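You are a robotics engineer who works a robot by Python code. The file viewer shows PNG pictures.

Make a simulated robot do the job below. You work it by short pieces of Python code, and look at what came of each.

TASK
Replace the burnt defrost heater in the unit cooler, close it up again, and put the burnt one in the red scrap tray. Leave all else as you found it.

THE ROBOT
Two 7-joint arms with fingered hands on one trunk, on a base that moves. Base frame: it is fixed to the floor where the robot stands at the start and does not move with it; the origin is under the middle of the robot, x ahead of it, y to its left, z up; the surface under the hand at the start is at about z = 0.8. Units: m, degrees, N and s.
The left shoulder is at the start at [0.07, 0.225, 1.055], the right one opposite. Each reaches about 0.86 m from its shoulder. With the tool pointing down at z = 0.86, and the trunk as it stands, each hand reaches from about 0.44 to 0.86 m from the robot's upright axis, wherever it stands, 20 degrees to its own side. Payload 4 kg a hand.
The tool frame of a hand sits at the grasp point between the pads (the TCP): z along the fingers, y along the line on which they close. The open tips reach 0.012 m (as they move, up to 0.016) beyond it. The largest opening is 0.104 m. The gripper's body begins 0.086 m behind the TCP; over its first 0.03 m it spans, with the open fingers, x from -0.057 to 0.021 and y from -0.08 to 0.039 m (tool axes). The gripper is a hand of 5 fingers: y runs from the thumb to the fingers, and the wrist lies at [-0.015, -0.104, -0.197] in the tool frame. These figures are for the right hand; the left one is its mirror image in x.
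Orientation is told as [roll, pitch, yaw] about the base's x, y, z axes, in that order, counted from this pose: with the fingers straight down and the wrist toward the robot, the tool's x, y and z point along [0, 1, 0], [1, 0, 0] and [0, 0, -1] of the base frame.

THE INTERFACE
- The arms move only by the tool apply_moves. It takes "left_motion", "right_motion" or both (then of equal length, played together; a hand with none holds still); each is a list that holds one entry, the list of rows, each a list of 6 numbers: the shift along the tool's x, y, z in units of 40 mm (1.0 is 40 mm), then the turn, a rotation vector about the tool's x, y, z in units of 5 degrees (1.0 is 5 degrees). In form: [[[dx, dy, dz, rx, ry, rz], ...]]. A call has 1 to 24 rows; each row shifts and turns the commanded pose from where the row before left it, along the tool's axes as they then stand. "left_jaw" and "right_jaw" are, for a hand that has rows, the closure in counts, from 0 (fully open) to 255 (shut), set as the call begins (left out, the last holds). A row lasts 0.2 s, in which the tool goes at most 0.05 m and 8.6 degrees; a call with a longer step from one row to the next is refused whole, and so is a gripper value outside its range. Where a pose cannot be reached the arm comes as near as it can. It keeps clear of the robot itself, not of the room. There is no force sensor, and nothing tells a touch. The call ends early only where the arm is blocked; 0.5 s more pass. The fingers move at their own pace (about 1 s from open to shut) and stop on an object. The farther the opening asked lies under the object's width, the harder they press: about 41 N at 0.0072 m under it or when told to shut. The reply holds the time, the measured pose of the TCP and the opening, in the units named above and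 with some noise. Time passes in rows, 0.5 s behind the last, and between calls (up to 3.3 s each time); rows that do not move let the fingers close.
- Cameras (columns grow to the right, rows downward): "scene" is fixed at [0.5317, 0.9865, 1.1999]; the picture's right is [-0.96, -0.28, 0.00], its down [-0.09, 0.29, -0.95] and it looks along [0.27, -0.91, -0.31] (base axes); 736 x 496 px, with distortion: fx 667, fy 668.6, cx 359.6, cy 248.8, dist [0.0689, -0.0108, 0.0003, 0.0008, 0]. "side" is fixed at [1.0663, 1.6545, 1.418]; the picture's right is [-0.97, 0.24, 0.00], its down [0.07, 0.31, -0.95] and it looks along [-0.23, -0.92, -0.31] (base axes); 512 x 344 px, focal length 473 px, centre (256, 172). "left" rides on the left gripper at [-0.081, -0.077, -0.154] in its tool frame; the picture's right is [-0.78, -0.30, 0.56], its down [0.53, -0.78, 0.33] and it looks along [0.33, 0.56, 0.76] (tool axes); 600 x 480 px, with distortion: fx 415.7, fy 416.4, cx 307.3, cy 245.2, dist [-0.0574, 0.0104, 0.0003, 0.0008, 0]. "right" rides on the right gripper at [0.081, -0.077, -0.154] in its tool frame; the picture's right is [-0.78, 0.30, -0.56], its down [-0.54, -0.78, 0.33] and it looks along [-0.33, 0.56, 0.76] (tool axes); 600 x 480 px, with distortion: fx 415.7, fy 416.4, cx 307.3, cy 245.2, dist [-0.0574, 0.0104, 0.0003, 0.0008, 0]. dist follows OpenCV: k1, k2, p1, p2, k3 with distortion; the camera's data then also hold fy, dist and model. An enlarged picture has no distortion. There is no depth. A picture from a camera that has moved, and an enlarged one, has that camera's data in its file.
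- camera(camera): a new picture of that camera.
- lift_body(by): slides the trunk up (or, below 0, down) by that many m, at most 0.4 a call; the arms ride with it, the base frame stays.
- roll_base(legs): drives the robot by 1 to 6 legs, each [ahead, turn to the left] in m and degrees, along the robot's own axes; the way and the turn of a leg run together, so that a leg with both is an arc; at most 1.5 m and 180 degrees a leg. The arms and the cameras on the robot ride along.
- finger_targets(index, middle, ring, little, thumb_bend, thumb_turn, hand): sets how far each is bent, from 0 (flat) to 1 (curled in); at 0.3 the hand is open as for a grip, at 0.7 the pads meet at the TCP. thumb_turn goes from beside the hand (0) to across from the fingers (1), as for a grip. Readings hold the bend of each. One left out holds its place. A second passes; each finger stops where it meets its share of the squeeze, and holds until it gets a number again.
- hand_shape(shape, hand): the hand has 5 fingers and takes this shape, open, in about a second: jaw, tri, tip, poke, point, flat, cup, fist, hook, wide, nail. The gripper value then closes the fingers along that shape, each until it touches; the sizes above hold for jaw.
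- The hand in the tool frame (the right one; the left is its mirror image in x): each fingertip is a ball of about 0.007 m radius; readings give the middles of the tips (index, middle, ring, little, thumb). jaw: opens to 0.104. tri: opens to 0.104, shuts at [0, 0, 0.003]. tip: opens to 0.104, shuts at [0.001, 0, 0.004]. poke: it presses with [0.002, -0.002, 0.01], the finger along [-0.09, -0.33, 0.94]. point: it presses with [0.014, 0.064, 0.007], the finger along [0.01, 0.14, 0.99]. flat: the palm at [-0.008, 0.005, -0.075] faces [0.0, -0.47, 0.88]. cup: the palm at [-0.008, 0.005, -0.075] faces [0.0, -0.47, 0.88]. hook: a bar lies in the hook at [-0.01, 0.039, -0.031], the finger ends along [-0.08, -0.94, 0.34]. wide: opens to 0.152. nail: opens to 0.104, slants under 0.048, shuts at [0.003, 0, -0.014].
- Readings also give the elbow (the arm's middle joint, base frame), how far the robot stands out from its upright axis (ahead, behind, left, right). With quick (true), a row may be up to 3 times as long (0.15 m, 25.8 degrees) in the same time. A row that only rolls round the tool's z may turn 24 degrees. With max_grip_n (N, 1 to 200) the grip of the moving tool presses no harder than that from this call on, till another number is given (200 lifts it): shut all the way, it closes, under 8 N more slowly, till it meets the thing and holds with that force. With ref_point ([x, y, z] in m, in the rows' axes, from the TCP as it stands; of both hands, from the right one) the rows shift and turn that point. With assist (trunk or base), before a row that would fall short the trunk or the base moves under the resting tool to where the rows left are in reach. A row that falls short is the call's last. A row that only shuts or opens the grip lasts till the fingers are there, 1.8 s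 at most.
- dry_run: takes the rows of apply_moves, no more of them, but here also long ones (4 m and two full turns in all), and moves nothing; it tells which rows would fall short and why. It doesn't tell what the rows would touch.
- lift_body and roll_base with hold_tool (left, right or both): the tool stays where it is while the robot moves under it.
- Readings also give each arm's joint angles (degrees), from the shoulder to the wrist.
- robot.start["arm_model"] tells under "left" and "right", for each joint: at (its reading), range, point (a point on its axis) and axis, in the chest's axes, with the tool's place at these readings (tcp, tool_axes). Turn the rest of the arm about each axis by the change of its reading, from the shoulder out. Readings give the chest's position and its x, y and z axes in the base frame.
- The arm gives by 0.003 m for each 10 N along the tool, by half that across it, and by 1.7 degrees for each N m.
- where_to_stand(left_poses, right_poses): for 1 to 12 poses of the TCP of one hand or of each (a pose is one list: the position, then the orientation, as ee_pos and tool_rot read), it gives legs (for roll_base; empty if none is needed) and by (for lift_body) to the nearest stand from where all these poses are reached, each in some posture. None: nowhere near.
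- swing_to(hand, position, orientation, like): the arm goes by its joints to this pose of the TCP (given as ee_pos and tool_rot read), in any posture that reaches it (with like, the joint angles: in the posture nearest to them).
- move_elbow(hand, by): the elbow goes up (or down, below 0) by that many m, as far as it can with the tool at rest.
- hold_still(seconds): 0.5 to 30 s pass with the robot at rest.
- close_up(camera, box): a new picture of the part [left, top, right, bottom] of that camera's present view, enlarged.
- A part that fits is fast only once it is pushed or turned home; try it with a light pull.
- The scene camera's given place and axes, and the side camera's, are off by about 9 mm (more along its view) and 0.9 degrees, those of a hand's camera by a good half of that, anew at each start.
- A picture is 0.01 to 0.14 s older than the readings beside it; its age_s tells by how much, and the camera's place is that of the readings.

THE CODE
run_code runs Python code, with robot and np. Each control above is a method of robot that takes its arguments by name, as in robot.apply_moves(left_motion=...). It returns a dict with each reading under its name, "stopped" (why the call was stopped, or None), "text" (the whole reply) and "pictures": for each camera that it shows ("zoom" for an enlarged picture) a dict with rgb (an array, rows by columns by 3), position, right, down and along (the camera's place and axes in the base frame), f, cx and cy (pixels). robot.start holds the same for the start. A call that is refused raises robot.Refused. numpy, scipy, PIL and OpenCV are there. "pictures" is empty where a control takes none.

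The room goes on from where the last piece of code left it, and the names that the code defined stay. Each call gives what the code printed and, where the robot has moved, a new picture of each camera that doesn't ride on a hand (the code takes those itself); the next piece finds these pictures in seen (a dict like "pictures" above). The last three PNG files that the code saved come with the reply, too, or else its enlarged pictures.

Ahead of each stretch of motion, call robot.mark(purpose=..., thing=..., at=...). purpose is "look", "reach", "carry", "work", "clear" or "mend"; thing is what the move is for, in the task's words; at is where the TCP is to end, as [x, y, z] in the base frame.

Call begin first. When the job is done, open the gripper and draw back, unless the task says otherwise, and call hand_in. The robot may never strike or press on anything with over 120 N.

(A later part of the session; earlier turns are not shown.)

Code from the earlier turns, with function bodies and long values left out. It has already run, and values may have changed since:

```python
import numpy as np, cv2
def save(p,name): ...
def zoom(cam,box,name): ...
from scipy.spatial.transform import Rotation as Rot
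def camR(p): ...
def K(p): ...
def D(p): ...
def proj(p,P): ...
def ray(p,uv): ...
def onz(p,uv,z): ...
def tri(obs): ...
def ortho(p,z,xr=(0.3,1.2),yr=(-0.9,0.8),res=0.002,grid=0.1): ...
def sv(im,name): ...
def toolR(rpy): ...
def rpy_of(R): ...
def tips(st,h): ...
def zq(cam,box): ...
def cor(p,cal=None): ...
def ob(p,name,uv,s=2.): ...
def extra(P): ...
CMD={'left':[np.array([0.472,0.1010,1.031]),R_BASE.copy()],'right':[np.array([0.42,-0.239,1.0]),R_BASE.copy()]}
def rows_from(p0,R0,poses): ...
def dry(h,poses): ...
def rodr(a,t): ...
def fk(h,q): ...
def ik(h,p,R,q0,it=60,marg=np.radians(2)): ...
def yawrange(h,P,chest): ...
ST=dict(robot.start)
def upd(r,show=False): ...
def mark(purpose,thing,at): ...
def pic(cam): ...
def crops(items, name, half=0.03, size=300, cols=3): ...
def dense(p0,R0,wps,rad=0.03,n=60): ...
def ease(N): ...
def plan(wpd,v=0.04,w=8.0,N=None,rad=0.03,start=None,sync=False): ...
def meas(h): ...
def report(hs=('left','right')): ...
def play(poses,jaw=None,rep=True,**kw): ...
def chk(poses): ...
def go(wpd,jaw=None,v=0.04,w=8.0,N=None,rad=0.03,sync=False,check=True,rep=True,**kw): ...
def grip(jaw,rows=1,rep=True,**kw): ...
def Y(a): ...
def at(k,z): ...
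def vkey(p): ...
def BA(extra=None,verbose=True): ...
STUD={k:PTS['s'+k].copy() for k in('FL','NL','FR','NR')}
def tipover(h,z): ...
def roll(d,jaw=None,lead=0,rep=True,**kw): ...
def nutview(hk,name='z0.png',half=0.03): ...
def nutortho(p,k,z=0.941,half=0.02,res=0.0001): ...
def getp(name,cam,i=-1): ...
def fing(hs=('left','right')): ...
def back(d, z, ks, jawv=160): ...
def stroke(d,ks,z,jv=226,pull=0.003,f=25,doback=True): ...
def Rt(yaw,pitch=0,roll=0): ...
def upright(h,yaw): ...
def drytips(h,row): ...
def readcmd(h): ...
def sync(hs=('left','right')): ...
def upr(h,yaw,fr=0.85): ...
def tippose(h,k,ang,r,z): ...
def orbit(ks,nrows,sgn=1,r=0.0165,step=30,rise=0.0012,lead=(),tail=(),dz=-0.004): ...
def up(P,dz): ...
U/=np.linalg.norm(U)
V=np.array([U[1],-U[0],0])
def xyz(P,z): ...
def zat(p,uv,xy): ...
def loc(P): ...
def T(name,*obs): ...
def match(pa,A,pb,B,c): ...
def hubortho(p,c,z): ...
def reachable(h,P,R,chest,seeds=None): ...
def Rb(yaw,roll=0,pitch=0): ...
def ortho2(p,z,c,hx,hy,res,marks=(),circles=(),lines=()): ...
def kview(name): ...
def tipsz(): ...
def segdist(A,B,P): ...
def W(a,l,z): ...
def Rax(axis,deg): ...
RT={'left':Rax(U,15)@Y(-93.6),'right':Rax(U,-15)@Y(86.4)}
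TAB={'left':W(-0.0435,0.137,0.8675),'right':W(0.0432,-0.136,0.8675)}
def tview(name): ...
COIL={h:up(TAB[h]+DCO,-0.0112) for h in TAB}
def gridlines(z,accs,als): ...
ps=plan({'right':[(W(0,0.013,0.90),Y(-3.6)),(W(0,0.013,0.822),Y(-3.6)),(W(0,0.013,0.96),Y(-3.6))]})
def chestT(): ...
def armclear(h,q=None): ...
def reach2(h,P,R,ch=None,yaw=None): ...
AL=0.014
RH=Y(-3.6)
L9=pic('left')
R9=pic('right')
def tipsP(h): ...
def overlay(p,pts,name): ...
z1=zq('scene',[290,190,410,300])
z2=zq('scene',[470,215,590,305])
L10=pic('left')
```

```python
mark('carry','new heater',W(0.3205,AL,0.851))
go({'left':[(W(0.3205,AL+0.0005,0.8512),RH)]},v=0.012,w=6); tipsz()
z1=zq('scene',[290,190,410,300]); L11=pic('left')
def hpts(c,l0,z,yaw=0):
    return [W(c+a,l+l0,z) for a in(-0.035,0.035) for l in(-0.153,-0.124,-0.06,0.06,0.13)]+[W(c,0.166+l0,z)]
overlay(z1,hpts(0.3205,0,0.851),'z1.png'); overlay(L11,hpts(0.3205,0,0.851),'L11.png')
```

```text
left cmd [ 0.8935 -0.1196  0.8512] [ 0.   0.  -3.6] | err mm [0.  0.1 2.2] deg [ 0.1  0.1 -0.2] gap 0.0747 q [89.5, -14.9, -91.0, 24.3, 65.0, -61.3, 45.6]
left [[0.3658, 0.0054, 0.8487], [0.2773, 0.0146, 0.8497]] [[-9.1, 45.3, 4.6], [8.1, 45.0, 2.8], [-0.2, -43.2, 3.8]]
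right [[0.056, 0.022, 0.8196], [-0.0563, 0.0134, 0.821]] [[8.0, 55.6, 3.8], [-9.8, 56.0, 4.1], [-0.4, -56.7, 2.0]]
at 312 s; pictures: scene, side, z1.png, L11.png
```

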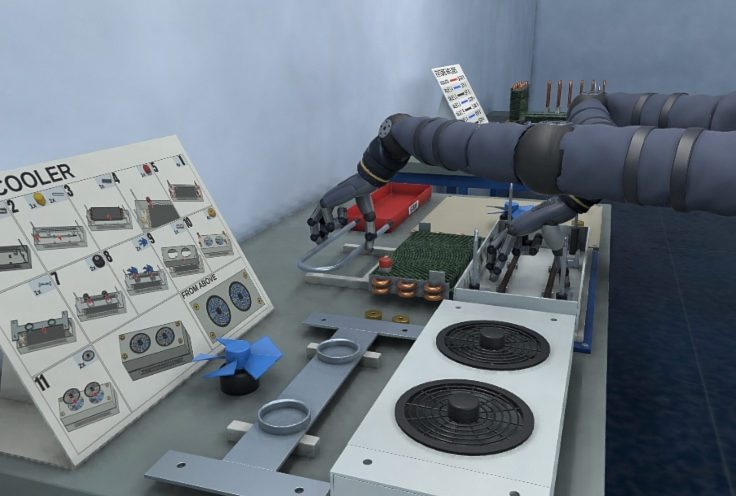

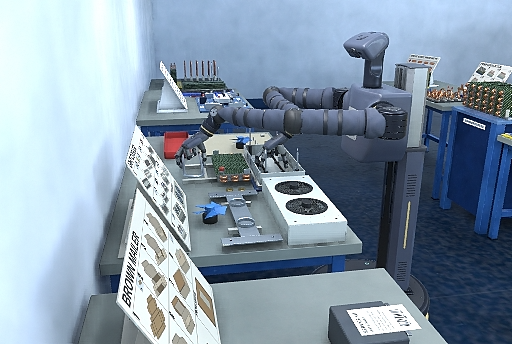

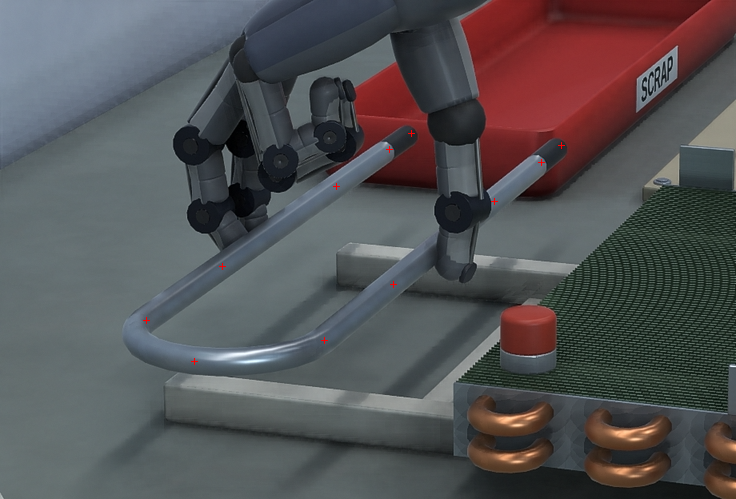

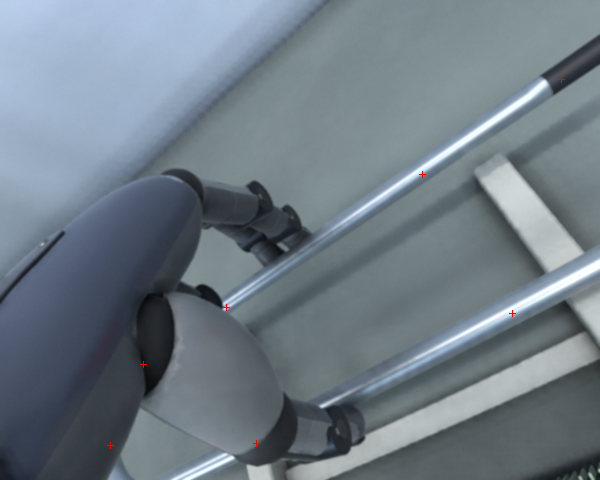

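```python
WAIT=W(0.15,0.39,0.98)
mark('carry','new heater',WAIT)
ps=plan({'left':[(W(0.315,AL+0.01,0.90),RH,0.04),(WAIT,RH)]},v=0.04,w=6)
n=len(ps['left']); p0=CMD['right'][0].copy(); p1=W(0.0005,AL,0.8215)
ps['right']=[(p0+(p1-p0)*min(1,(i+1)/3),RH) for i in range(n)]
assert chk(ps); play(ps); tipsz()
mark('reach','burnt heater',p1)
grip({'right':80},rows=3,max_grip_n=12); tipsz()
z2=zq('scene',[470,215,590,305]); save(z2,'z2.png'); R10=pic('right'); save(R10,'R10.png'); L12=pic('left'); save(L12,'L12.png')
```

```text
left cmd [0.7469 0.2658 0.98  ] [ 0.   0.  -3.6] | err mm [0.3 0.6 1. ] deg [ 0.1 -0.  -0.2] gap 0.0747 q [105.7, 62.3, -88.7, 104.0, 75.9, -75.3, 43.0]
right cmd [ 0.5741 -0.1     0.8215] [ 0.   0.  -3.6] | err mm [0.6 0.7 2.5] deg [ 0.1 -0.4 -0.1] gap 0.0948 q [89.6, 34.4, -98.4, 134.8, 47.1, -91.9, 102.3]
left [[0.1955, 0.3813, 0.9764], [0.107, 0.3905, 0.9772]] [[-9.1, 45.3, 4.6], [8.1, 45.0, 2.8], [-0.2, -43.2, 3.8]]
right [[0.0567, 0.0227, 0.8206], [-0.055, 0.015, 0.8224]] [[8.0, 55.6, 3.8], [-9.8, 56.0, 4.1], [0.1, -56.1, 1.2]]
right cmd [ 0.5741 -0.1     0.8215] [ 0.   0.  -3.6] | err mm [1.  1.  2.9] deg [ 0.1 -0.4  0. ] gap 0.0768 q [89.7, 34.5, -98.2, 134.7, 47.4, -91.7, 102.1]
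left [[0.1966, 0.3807, 0.9759], [0.1082, 0.3899, 0.9769]] [[-9.1, 45.3, 4.6], [8.1, 45.0, 2.8], [-0.2, -43.2, 3.8]]
right [[0.0436, 0.0239, 0.821], [-0.0432, 0.0147, 0.8201]] [[8.8, 42.1, 3.7], [-7.3, 44.2, 4.9], [-0.4, -44.7, 4.0]]
at 318 s; pictures: scene, side, z2.png, R10.png, L12.png
```

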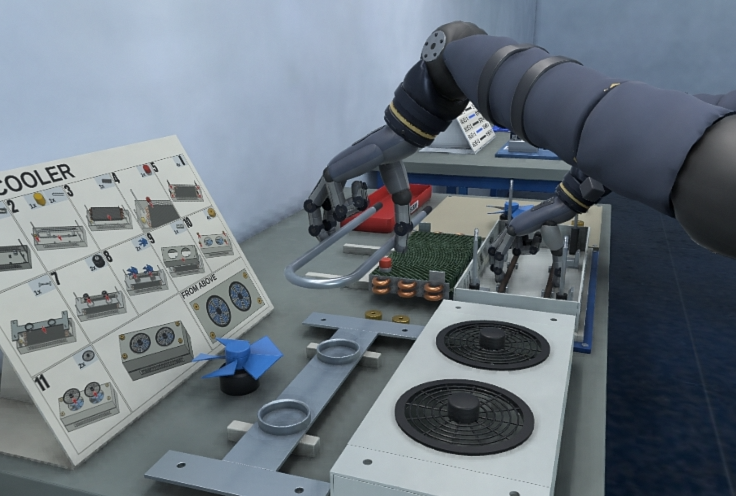

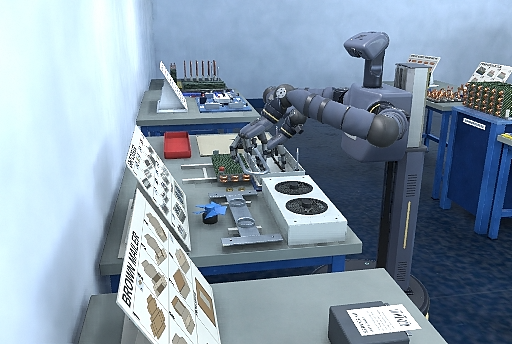

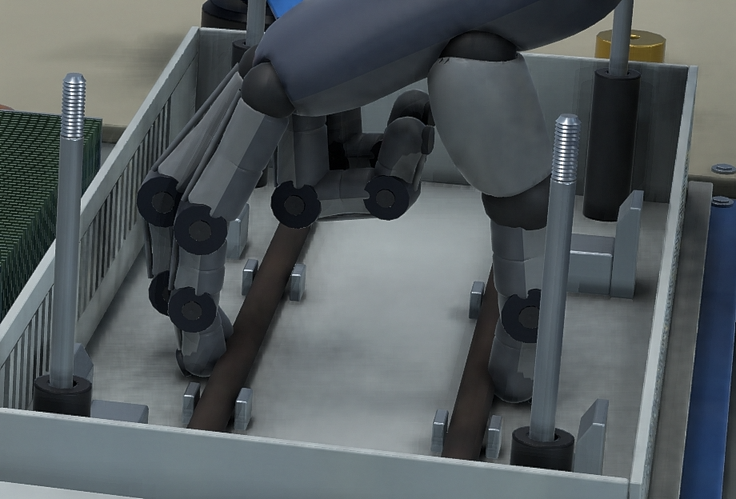

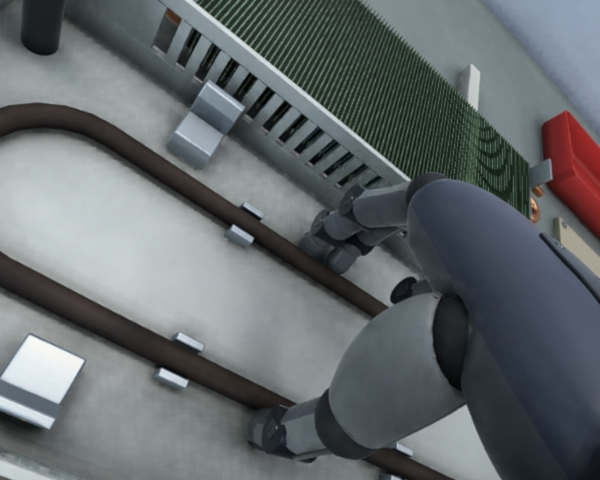

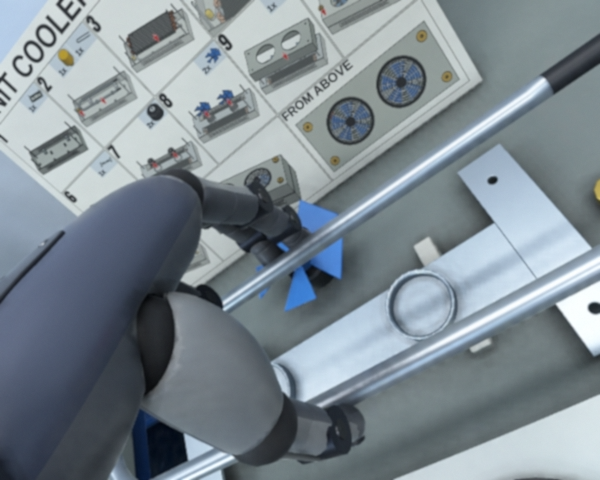

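```python
mark('carry','burnt heater',W(0.0005,AL,0.843))
go({'right':[(W(0.0005,AL,0.843),RH)]},v=0.006,w=6,max_grip_n=12); tipsz()
z3=zq('scene',[470,215,590,305]); save(z3,'z3.png'); R11=pic('right'); save(R11,'R11.png')
```

```text
right cmd [ 0.5741 -0.1     0.843 ] [ 0.   0.  -3.6] | err mm [ 0.   0.4 -0.3] deg [ 0.1  0.1 -0. ] gap 0.0754 q [91.6, 35.0, -95.5, 135.1, 51.4, -92.7, 100.8]
left [[0.1971, 0.3806, 0.9758], [0.1086, 0.3898, 0.9768]] [[-9.1, 45.3, 4.6], [8.1, 45.0, 2.8], [-0.2, -43.2, 3.8]]
right [[0.044, 0.0236, 0.839], [-0.0446, 0.0142, 0.8392]] [[9.2, 43.5, 3.6], [-7.3, 44.2, 4.9], [-0.2, -45.1, 3.6]]
at 319 s; pictures: scene, side, z3.png, R11.png
```

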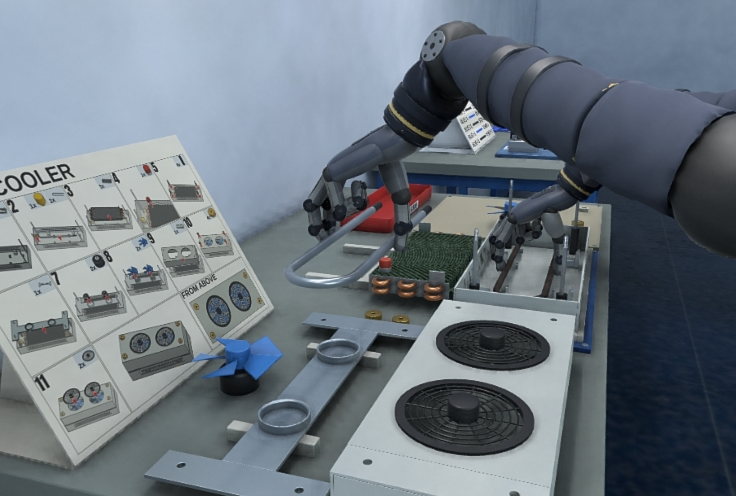

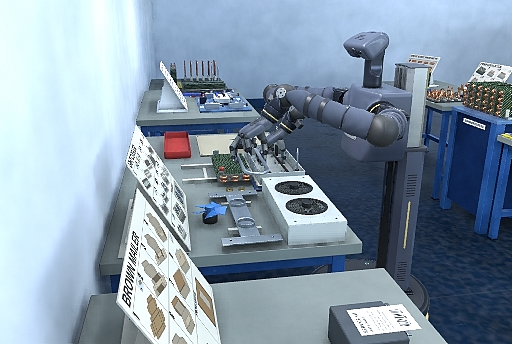

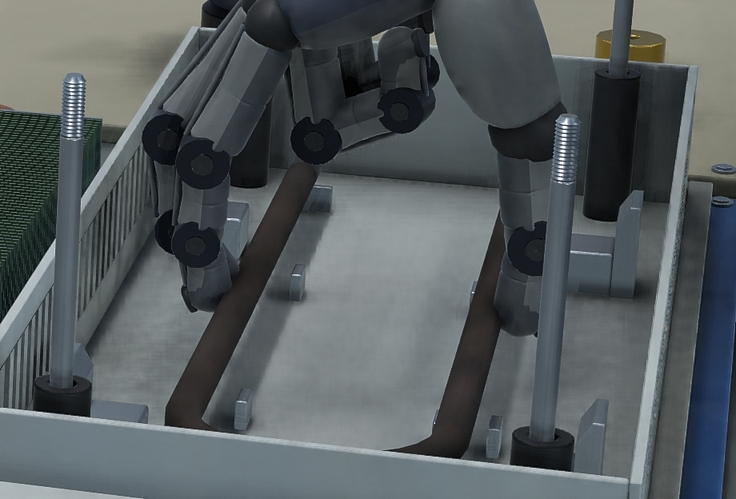

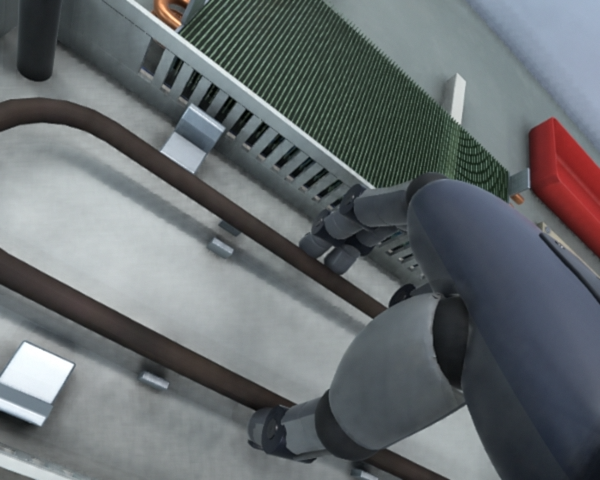

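```python
def edge(p,x,y0,y1):
    g=np.asarray(p['rgb']).astype(float).mean(2)[y0:y1,x-2:x+3].mean(1); w=np.clip(90-g,0,None); return round(y0+(w*np.arange(len(w))).sum()/w.sum(),2)
R12=pic('right'); upd(robot.hold_still(seconds=0.5)); R13=pic('right')
for p in (R10,R11,R12,R13): print([edge(p,*a) for a in((40,85,150),(130,120,175),(285,225,275),(60,275,335),(220,355,410),(420,445,480))])
report(); tipsz()
```

```text
[np.float64(118.84), np.float64(152.4), np.float64(253.2), np.float64(304.45), np.float64(382.47), np.float64(471.45)]
[np.float64(111.72), np.float64(145.83), np.float64(250.27), np.float64(300.88), np.float64(380.46), np.float64(472.6)]
[np.float64(111.35), np.float64(145.66), np.float64(250.15), np.float64(301.18), np.float64(380.35), np.float64(472.56)]
[np.float64(111.53), np.float64(145.75), np.float64(250.21), np.float64(300.84), np.float64(380.4), np.float64(472.57)]
left cmd [0.7469 0.2658 0.98  ] [ 0.   0.  -3.6] | err mm [ 1.8 -0.2  0.5] deg [ 0.1  0.1 -0.2] gap 0.0747 q [105.7, 62.2, -88.7, 104.0, 75.9, -75.4, 43.1]
right cmd [ 0.5741 -0.1     0.843 ] [ 0.   0.  -3.6] | err mm [ 0.3  0.5 -0.2] deg [ 0.  0. -0.] gap 0.0754 q [91.7, 35.0, -95.5, 135.1, 51.4, -92.7, 100.8]
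left [[0.1971, 0.3806, 0.9758], [0.1086, 0.3898, 0.9768]] [[-9.1, 45.3, 4.6], [8.1, 45.0, 2.8], [-0.2, -43.2, 3.8]]
right [[0.0443, 0.0237, 0.8392], [-0.0443, 0.0143, 0.8392]] [[9.2, 43.5, 3.6], [-7.3, 44.2, 4.9], [-0.2, -45.1, 3.6]]
at 320 s; pictures: scene, side
```

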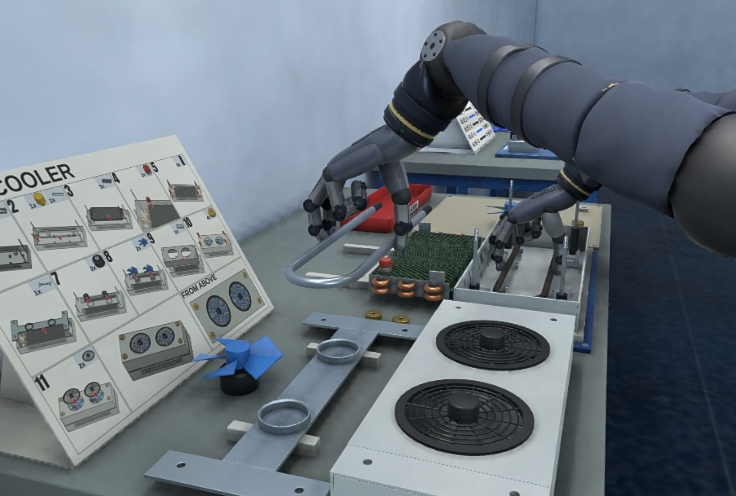

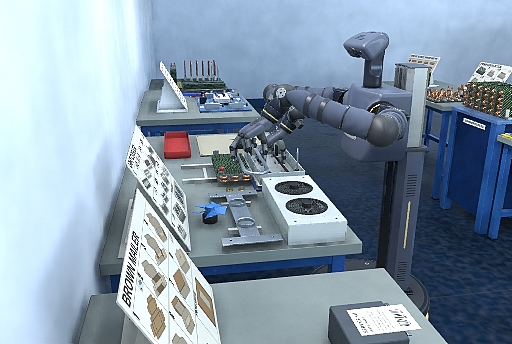

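```python
OLD=W(0.314,AL-0.004,0.8285)
mark('carry','burnt heater',OLD)
go({'right':[(W(0.0005,AL-0.009,0.905),RH,0.025),(W(0.314,AL-0.009,0.905),RH,0.04),(up(OLD,0.012),RH,0.005),(OLD,RH)]},v=[0.022,0.03,0.022,0.007],w=6,max_grip_n=12); tipsz(); print(armclear('right'))
z1=zq('scene',[290,190,410,300]); overlay(z1,hpts(0.314,-0.004,0.821),'z1.png'); R14=pic('right'); save(R14,'R14.png')
zP=zq('scene',[470,215,590,305]); save(zP,'zP.png')
print(TAB,COIL)
```

```text
right cmd [ 0.8867 -0.1237  0.8285] [ 0.   0.  -3.6] | err mm [ 0.5  2.  -0.4] deg [ 0.  0. -0.] gap 0.0759 q [86.6, 15.2, -90.6, 58.8, 59.8, -61.6, 51.8]
left [[0.1971, 0.3807, 0.9757], [0.1087, 0.3899, 0.9767]] [[-9.1, 45.3, 4.6], [8.9, 44.8, 5.2], [-0.2, -43.2, 3.8]]
right [[0.3588, 0.0196, 0.8237], [0.2693, 0.0118, 0.8245]] [[7.6, 44.4, 4.4], [-7.3, 44.2, 4.9], [-0.2, -45.1, 3.6]]
('elbow', array([ 0.5322, -0.3152,  1.0417]), 'wrist', array([ 0.7815, -0.1306,  1.0248]), {'FL': np.float64(0.249), 'NL': np.float64(0.324), 'FR': np.float64(0.1), 'NR': np.float64(0.101)})
{'left': array([0.5379, 0.0255, 0.8675]), 'right': array([ 0.6073, -0.2524,  0.8675])} {'left': array([0.7076, 0.0148, 0.8563]), 'right': array([ 0.7769, -0.2631,  0.8563])}
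at 324 s; pictures: scene, side, z1.png, R14.png, zP.png
```

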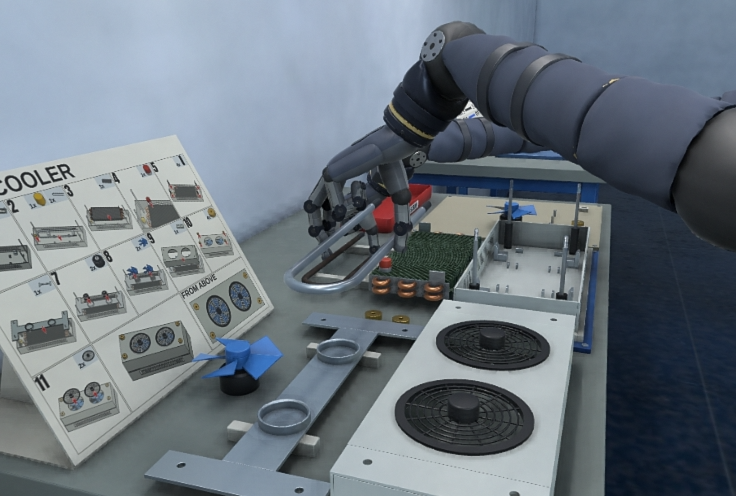

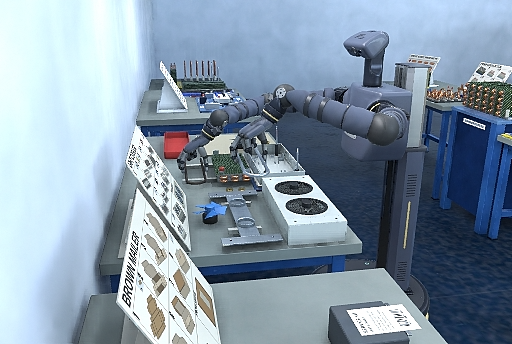

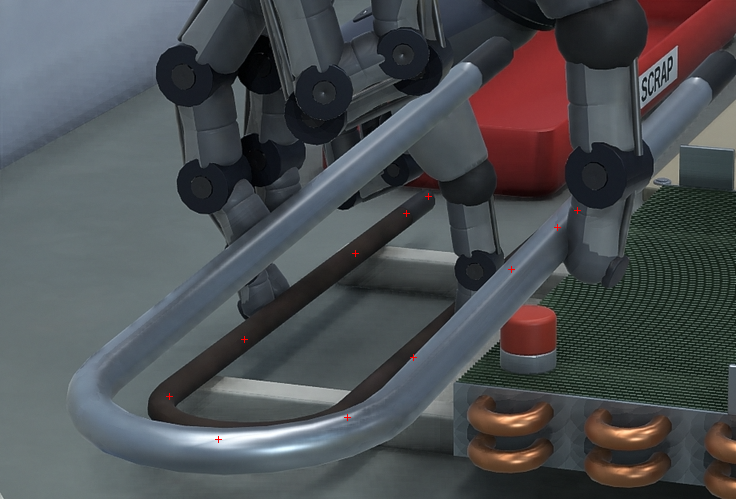

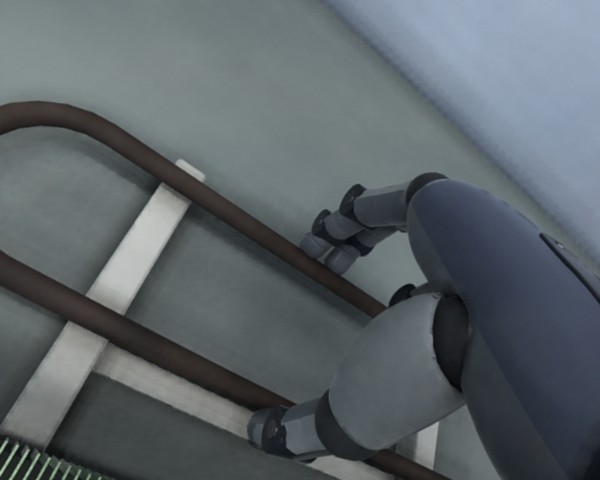

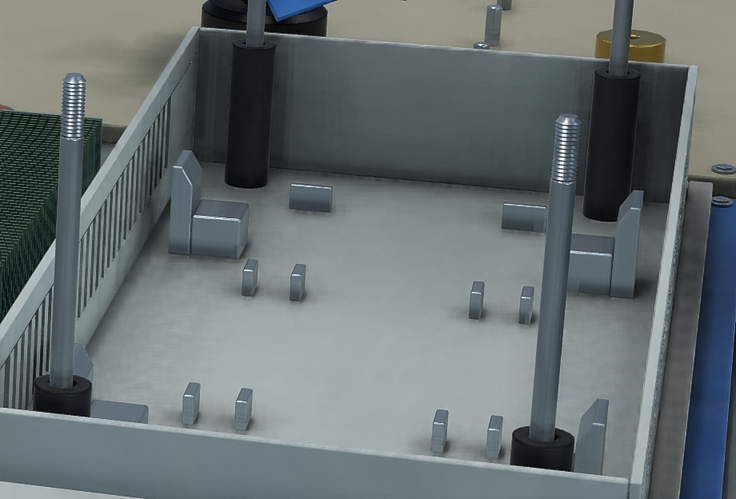

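```python
HOV=up(COIL['right'],0.09)
mark('clear','burnt heater',HOV)
grip({'right':28},rows=2,rep=False)
mark('carry','new heater',W(0.02,0.19,0.975))
go({'right':[(up(OLD,0.06),RH,0.03),(HOV,RT['right'])],'left':[(W(0.02,0.19,0.975),RH)]},v=0.035,w=8,max_grip_n=15)
print(armclear('right'),armclear('left'))
L13=pic('left'); overlay(L13,[W(a,l,0.82) for a in(-0.035,0.035) for l in(-0.155,-0.06,0.06)]+[W(0,0.173,0.82)],'L13.png'); R15=pic('right'); save(R15,'R15.png')
```

```text
right cmd [ 0.7769 -0.2631  0.9463] [-15.    0.   86.4] | err mm [ 0.8  1.1 -0.1] deg [0.3 0.2 0.2] gap 0.0923 q [86.5, 43.8, -68.8, 71.1, 109.0, -78.2, -68.1]
left cmd [0.6046 0.0744 0.975 ] [ 0.   0.  -3.6] | err mm [ 0.4 -1.5 -0.8] deg [ 0.1  0.1 -0.2] gap 0.0733 q [110.7, 40.7, -88.2, 129.6, 74.8, -90.9, 88.3]
('elbow', array([ 0.4513, -0.4586,  1.0546]), 'wrist', array([ 0.7345, -0.3652,  1.1416]), {'FL': np.float64(0.477), 'NL': np.float64(0.445), 'FR': np.float64(0.194), 'NR': np.float64(0.193)}) ('elbow', array([0.4988, 0.4051, 1.1563]), 'wrist', array([0.5014, 0.0949, 1.1729]), {'FL': np.float64(0.272), 'NL': np.float64(0.232), 'FR': np.float64(0.468), 'NR': np.float64(0.447)})
at 329 s; pictures: scene, side, L13.png, R15.png
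```

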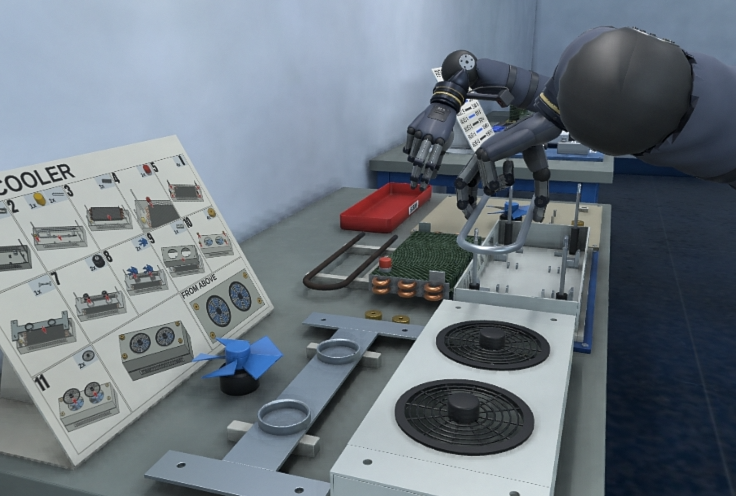

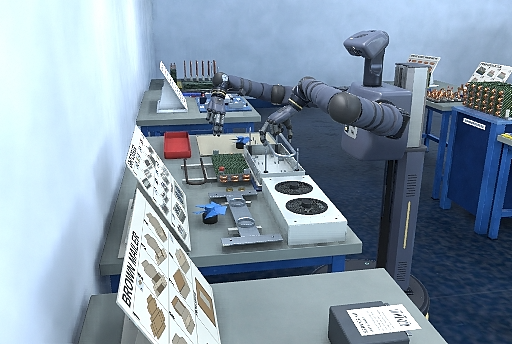

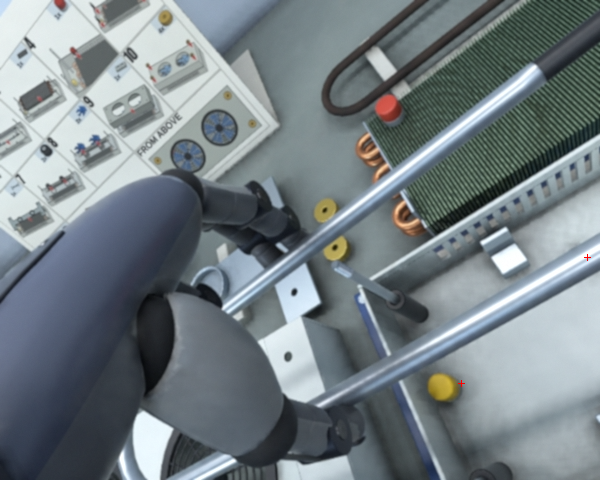

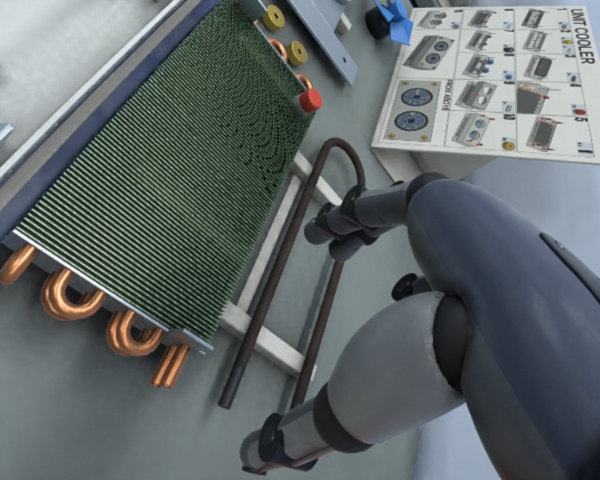

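```python
zS=zq('scene',[445,170,565,270]); TC=CMD['left'][0]
def hp(P0): return [P0+a*V+(l-AL)*U for a in(-0.035,0.035) for l in(-0.153,-0.124,-0.06,0.06,0.13)]+[P0+(0.166-AL)*U]
overlay(zS,hp(TC),'z1.png')
zL=zq('left',[400,0,600,160]); overlay(zL,hp(TC),'z2.png')
zY=zq('left',[380,330,500,426]); save(zY,'z3.png')
for z in (0.812,0.82,0.825,0.83): print(z,loc(onz(cor(L13),(441,387),z)[0]))
```

```text
0.812 [0.0047 0.1889 0.812 ]
0.82 [0.0032 0.1869 0.82  ]
0.825 [0.0023 0.1857 0.825 ]
0.83 [0.0014 0.1844 0.83  ]
at 329 s; pictures: z1.png, z2.png, z3.png
```

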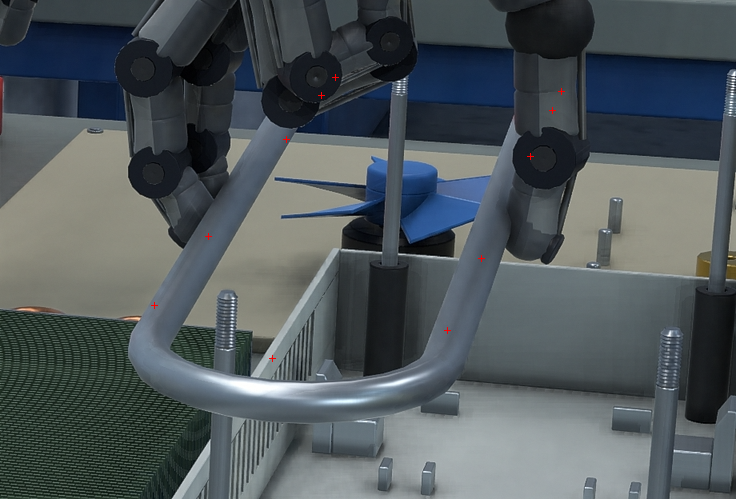

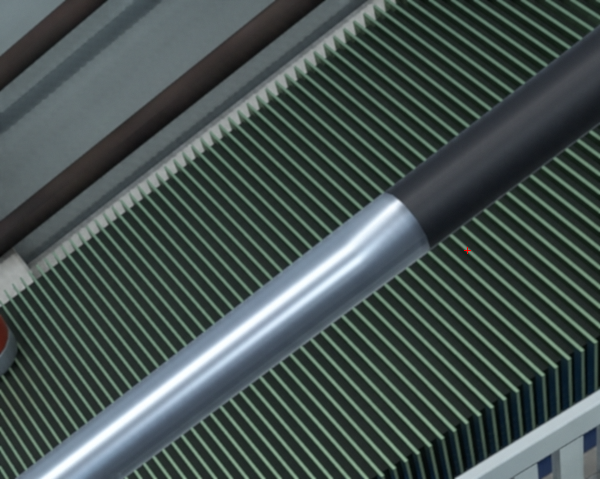

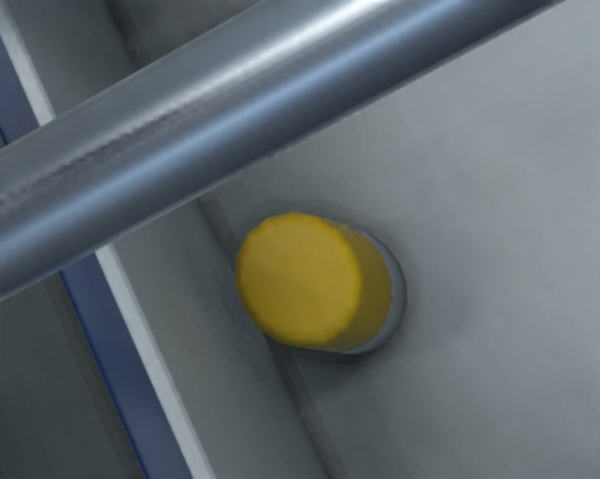

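```python
print('plug base',loc(onz(cor(zY),(347,290),0.813)[0]),'edge',loc(onz(cor(zY),(406,295),0.813)[0]))
RL=Rax(V,2.5)@RH
mark('carry','new heater',W(0,AL,0.842))
go({'left':[(W(0,AL,0.975),RL,0.03),(W(0,AL,0.842),RL)]},v=[0.025,0.022],w=5,max_grip_n=15); tipsz()
zS=zq('scene',[470,215,590,305]); L14=pic('left'); TC=CMD['left'][0]
overlay(zS,hp(TC),'z1.png'); overlay(L14,hp(TC)+[W(a,l,0.82) for a in(-0.0425,-0.0275,0.0275,0.0425) for l in(-0.06,0.06)],'z2.png')
```

```text
plug base [0.0006 0.1832 0.813 ] edge [-0.0033  0.1758  0.813 ]
left cmd [ 0.5736 -0.1     0.842 ] [ 2.5 -0.  -3.6] | err mm [0.4 1.1 1.3] deg [-0.2 -0.3 -0. ] gap 0.0739 q [101.9, 3.2, -101.9, 114.2, 62.3, -90.7, 112.4]
left [[0.0457, 0.0062, 0.8386], [-0.0425, 0.0161, 0.8397]] [[-9.1, 45.3, 4.6], [8.4, 45.6, 5.1], [0.9, -42.9, 3.4]]
right [[0.2061, -0.0822, 0.94], [0.215, -0.1899, 0.9436]] [[8.9, 52.8, 4.1], [-8.1, 53.1, 4.0], [-0.5, -54.9, 2.3]]
at 334 s; pictures: scene, side, z1.png, z2.png
```

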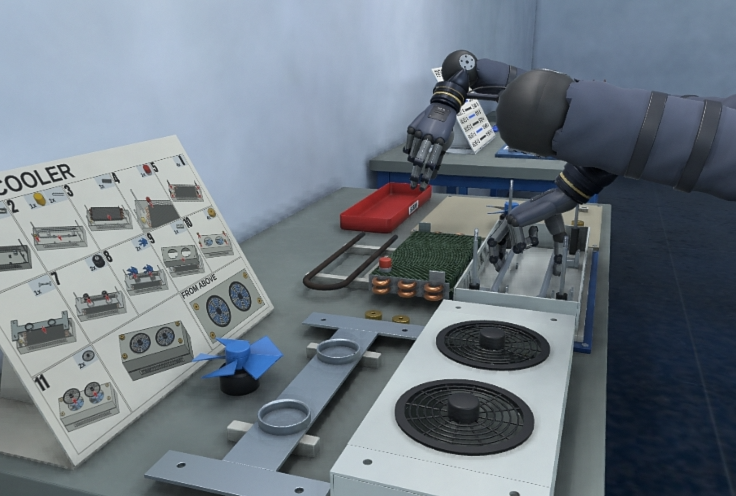

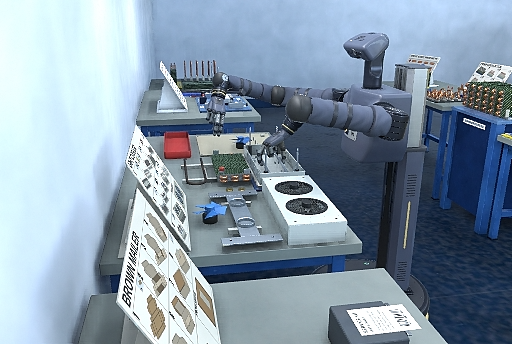

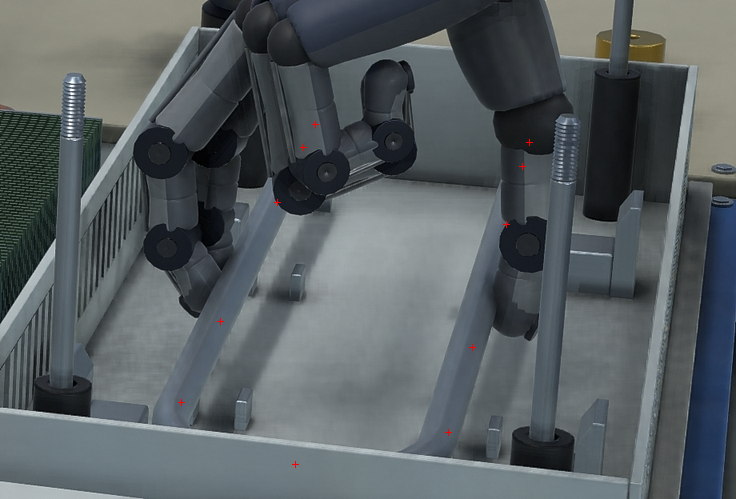

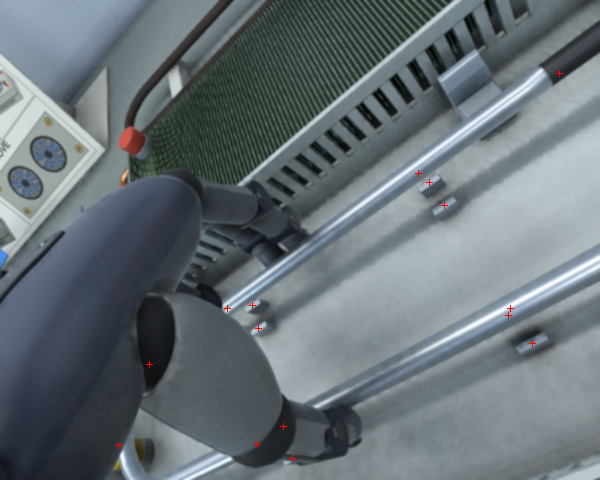

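```python
a1=zq('left',[390,20,600,228]); a2=zq('left',[400,230,600,390]); a3=zq('left',[100,270,362,480])
save(a1,'a1.png'); save(a2,'a2.png'); save(a3,'a3.png')
```

```text
at 334 s; pictures: a1.png, a2.png, a3.png
```

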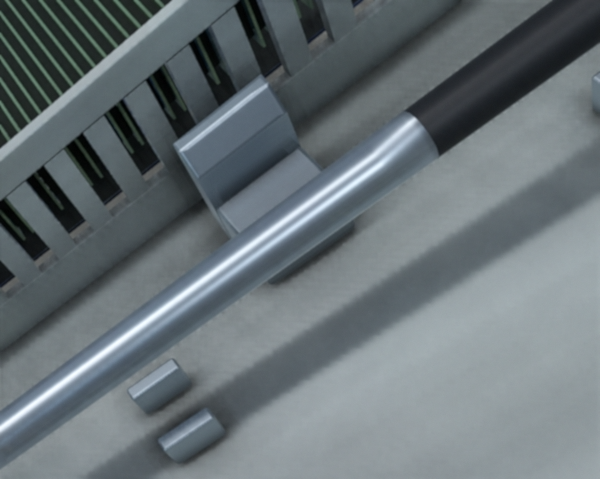

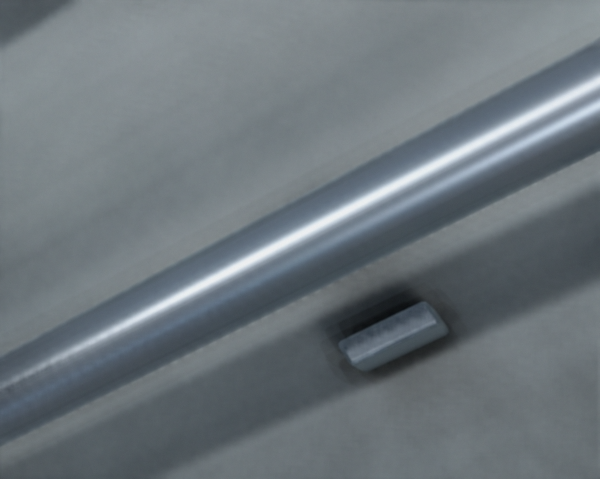

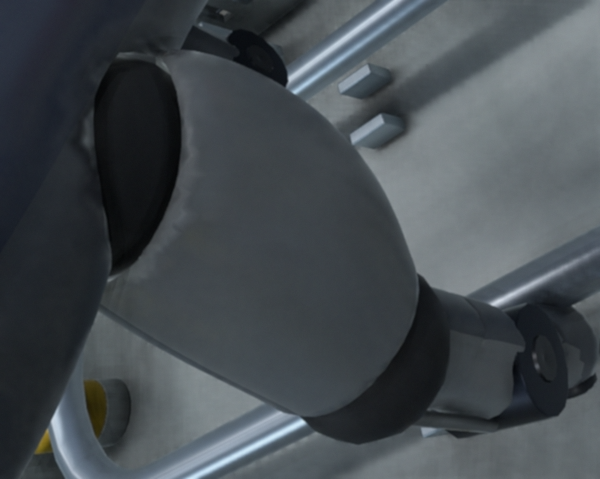

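```python
from scipy.optimize import least_squares
for nm,p,uv in [('FR out',a1,(153,377)),('FR in',a1,(185,428)),('NR out',a2,(385,325)),('FL out',a3,(354,78)),('FL in',a3,(367,128))]: print(nm,loc(onz(cor(p),uv,0.82)[0]))
for nm,uv in [('FL out',(192,388)),('FL in',(244,395)),('NL in',(441,415)),('NL out',(495,421)),('FR out',(251,263)),('FR in',(298,269)),('NR in',(477,286)),('NR out',(527,291))]: print('scene',nm,loc(onz(cor(zP),uv,0.82)[0]))
def hpose(x): return W(x[0],x[1],x[2]),Rax([0,0,1],x[3])@Rax(V,x[4])@Rax(U,x[5])
def hline(x):
    c,R=hpose(x); t=np.linspace(0,np.pi,60)
    loc_=[(0.035,l) for l in np.linspace(-0.153,0.131,300)]+[(0.035*np.cos(a),0.131+0.035*np.sin(a)) for a in t]+[(-0.035,l) for l in np.linspace(0.131,-0.153,300)]
    return np.array([c+R@(a*V+l*U) for a,l in loc_])
def raydist(p,uv,L):
    o=np.array(p['position']); d=ray(p,uv)[0]; X=L-o; Xp=X-np.outer(X@d,d); A,B=Xp[:-1],Xp[1:]; e=B-A
    t=np.clip(-(A*e).sum(1)/((e*e).sum(1)+1e-18),0,1); return np.linalg.norm(A+e*t[:,None],axis=1).min()
def hfit(edges,pts,x0):
    E=[(cor(p),uv) for p,uvs in edges for uv in uvs]; Pp=[(cor(p),uv,al) for p,uv,al in pts]
    def res(x):
        L=hline(x); r=[(raydist(p,uv,L)-0.005)*1000 for p,uv in E]; c,R=hpose(x)
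        for p,uv,(a,l) in Pp:
            X=c+R@(a*V+l*U)-p['position']; d=ray(p,uv)[0]; r+=list((X-(X@d)*d)*1000)
        return np.array(r)
    s=least_squares(res,x0,x_scale=[.001,.001,.001,1,1,1]); print('across,along,z',np.round(s.x[:3],4),'yaw,pitch,roll',np.round(s.x[3:],2),'res',np.round(s.fun,1)); return s.x
edges=[(a1,[(0,411),(407,110),(553,0),(0,467),(439,155),(600,45)]),(a2,[(0,358),(600,39),(0,446),(600,153)]),(a3,[(376,0),(447,0),(470,294),(600,228),(600,291),(270,405),(315,432),(97,440),(50,430)])]
pts=[(a1,(423,132.5),(0.035,-0.1235))]
x1=hfit(edges,pts,[0,0,0.841,0,0,0])
zT=zq('scene',[490,245,570,299]); im=np.ascontiguousarray(zT['rgb']).astype(np.uint8).copy()
for u in proj(cor(zT),hline(x1)[::12]): cv2.circle(im,(int(round(u[0])),int(round(u[1]))),1,(255,0,0),-1)
sv(im,'zT.png')
```

```text
FR out [ 0.0426 -0.06    0.82  ]
FR in [ 0.0276 -0.0598  0.82  ]
NR out [-0.0415 -0.0601  0.82  ]
FL out [0.0421 0.0599 0.82  ]
FL in [0.0272 0.0597 0.82  ]
scene FL out [0.0422 0.058  0.82  ]
scene FL in [0.0271 0.0591 0.82  ]
scene NL in [-0.0279  0.0576  0.82  ]
scene NL out [-0.0427  0.0576  0.82  ]
scene FR out [ 0.0423 -0.063   0.82  ]
scene FR in [ 0.0274 -0.0616  0.82  ]
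scene NR in [-0.0276 -0.0624  0.82  ]
scene NR out [-0.0427 -0.0623  0.82  ]
across,along,z [0.0023 0.004  0.8388] yaw,pitch,roll [-0.43 -1.38 -3.07] res [-0.2 -0.3 -0.  -0.4 -0.4  0.2  0.   0.  -0.2  0.3 -0.2 -0.2  0.3 -0.2 -0.2 -0.6 -0.3 -0.4 -0.4 -0.   0.  -0. ]
at 334 s; pictures: zT.png
```

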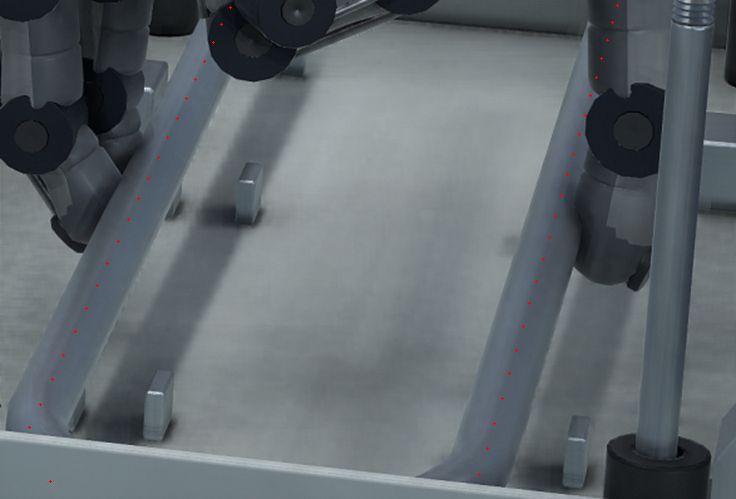

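```python
edges2=edges+[(zT,[(8,410),(60,296),(85,390),(150,255),(222,90),(458,440),(515,235),(575,55),(510,450),(545,335)])]
x2=hfit(edges2,pts,x1)
im=np.ascontiguousarray(zT['rgb']).astype(np.uint8).copy()
for u in proj(cor(zT),hline(x2)[::12]): cv2.circle(im,(int(round(u[0])),int(round(u[1]))),1,(255,0,0),-1)
for u in edges2[-1][1]: cv2.circle(im,u,1,(0,255,0),-1)
sv(im,'zT.png'); print(loc(meas('left')[0]))
```

```text
across,along,z [0.0019 0.0045 0.8399] yaw,pitch,roll [-0.69 -2.02 -1.22] res [ 0.  -0.4 -0.2 -0.7 -0.4  0.3 -0.1 -0.1 -0.1  0.2  0.2 -0.5  0.  -0.4 -0.1 -0.9 -0.1 -0.3 -0.2 -0.6  0.   0.3  0.7 -0.1 -0.6  0.5 -0.  -1.2 -1.   0.   0.
 -0. ]
[0.0003 0.0151 0.8433]
at 334 s; pictures: zT.png
```

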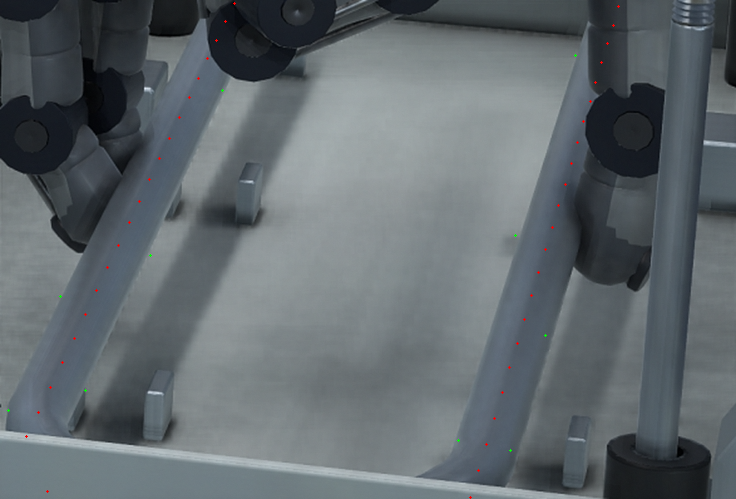

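```python
c0,_=hpose(x2); dR=Rax([0,0,1],0.6)@Rax(V,1.7); p0,R0=CMD['left']
c1=W(0.0,0.0022,c0[2]); p1=c1+dR@(p0-c0); R1=dR@R0
PH=xyz(p1,0.8232)
mark('carry','new heater',PH)
go({'left':[(xyz(p1,0.833),R1,0.003),(PH,R1)]},v=[0.006,0.004],w=1.0,max_grip_n=15); tipsz()
zS=zq('scene',[470,215,590,305]); save(zS,'z1.png'); a1=zq('left',[390,20,600,228]); save(a1,'a1.png'); L15=pic('left'); save(L15,'L15.png')
```

```text
left cmd [ 0.5715 -0.1023  0.8232] [ 4.2 -0.  -3. ] | err mm [0.7 0.4 3.9] deg [ 0.1 -0.1  0. ] gap 0.0735 q [100.3, 0.8, -103.7, 112.3, 61.6, -91.7, 112.9]
left [[0.0444, 0.0047, 0.8223], [-0.0458, 0.0117, 0.8246]] [[-8.1, 45.6, 4.3], [8.9, 45.7, 4.9], [0.0, -44.5, 2.4]]
right [[0.2048, -0.0825, 0.9413], [0.2136, -0.1902, 0.9449]] [[8.9, 52.8, 4.1], [-8.1, 53.1, 4.0], [-0.5, -54.9, 2.3]]
at 335 s; pictures: scene, side, z1.png, a1.png, L15.png
```

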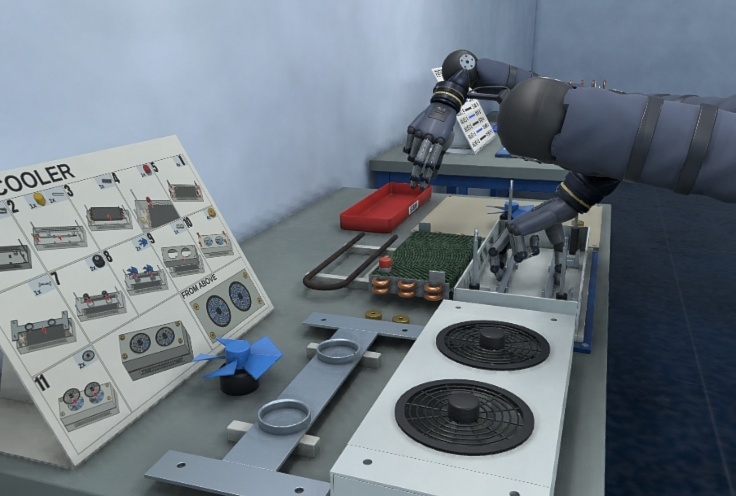

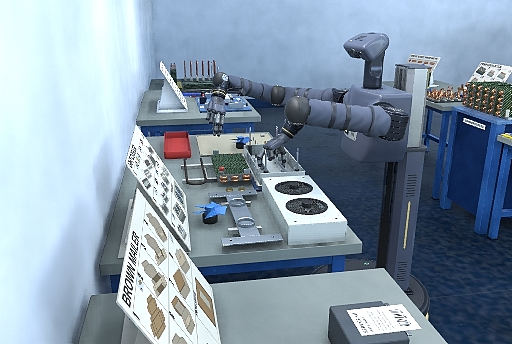

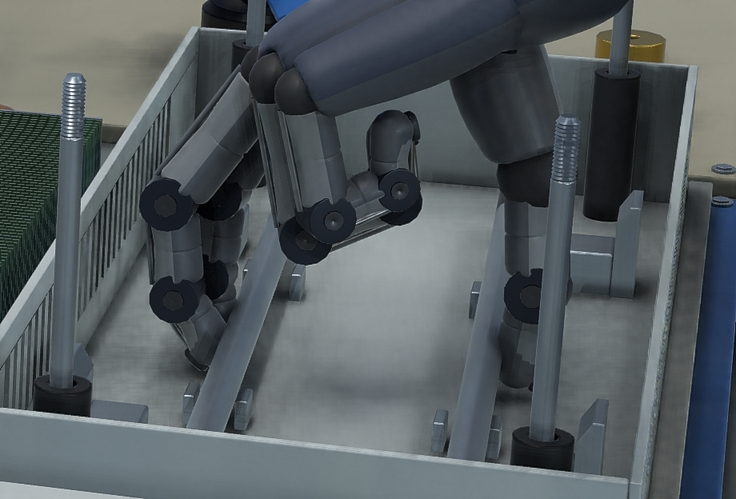

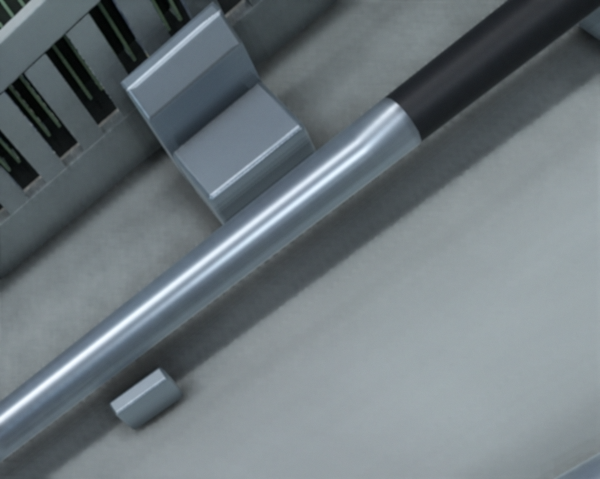

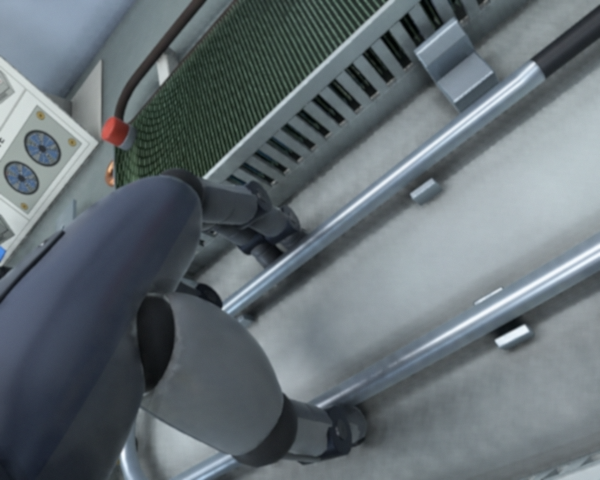

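```python
a2=zq('left',[400,230,600,390]); a3=zq('left',[100,270,362,480]); zT=zq('scene',[490,245,570,299])
save(a2,'a2.png'); save(a3,'a3.png'); save(zT,'zT.png')
```

```text
at 335 s; pictures: a2.png, a3.png, zT.png
```

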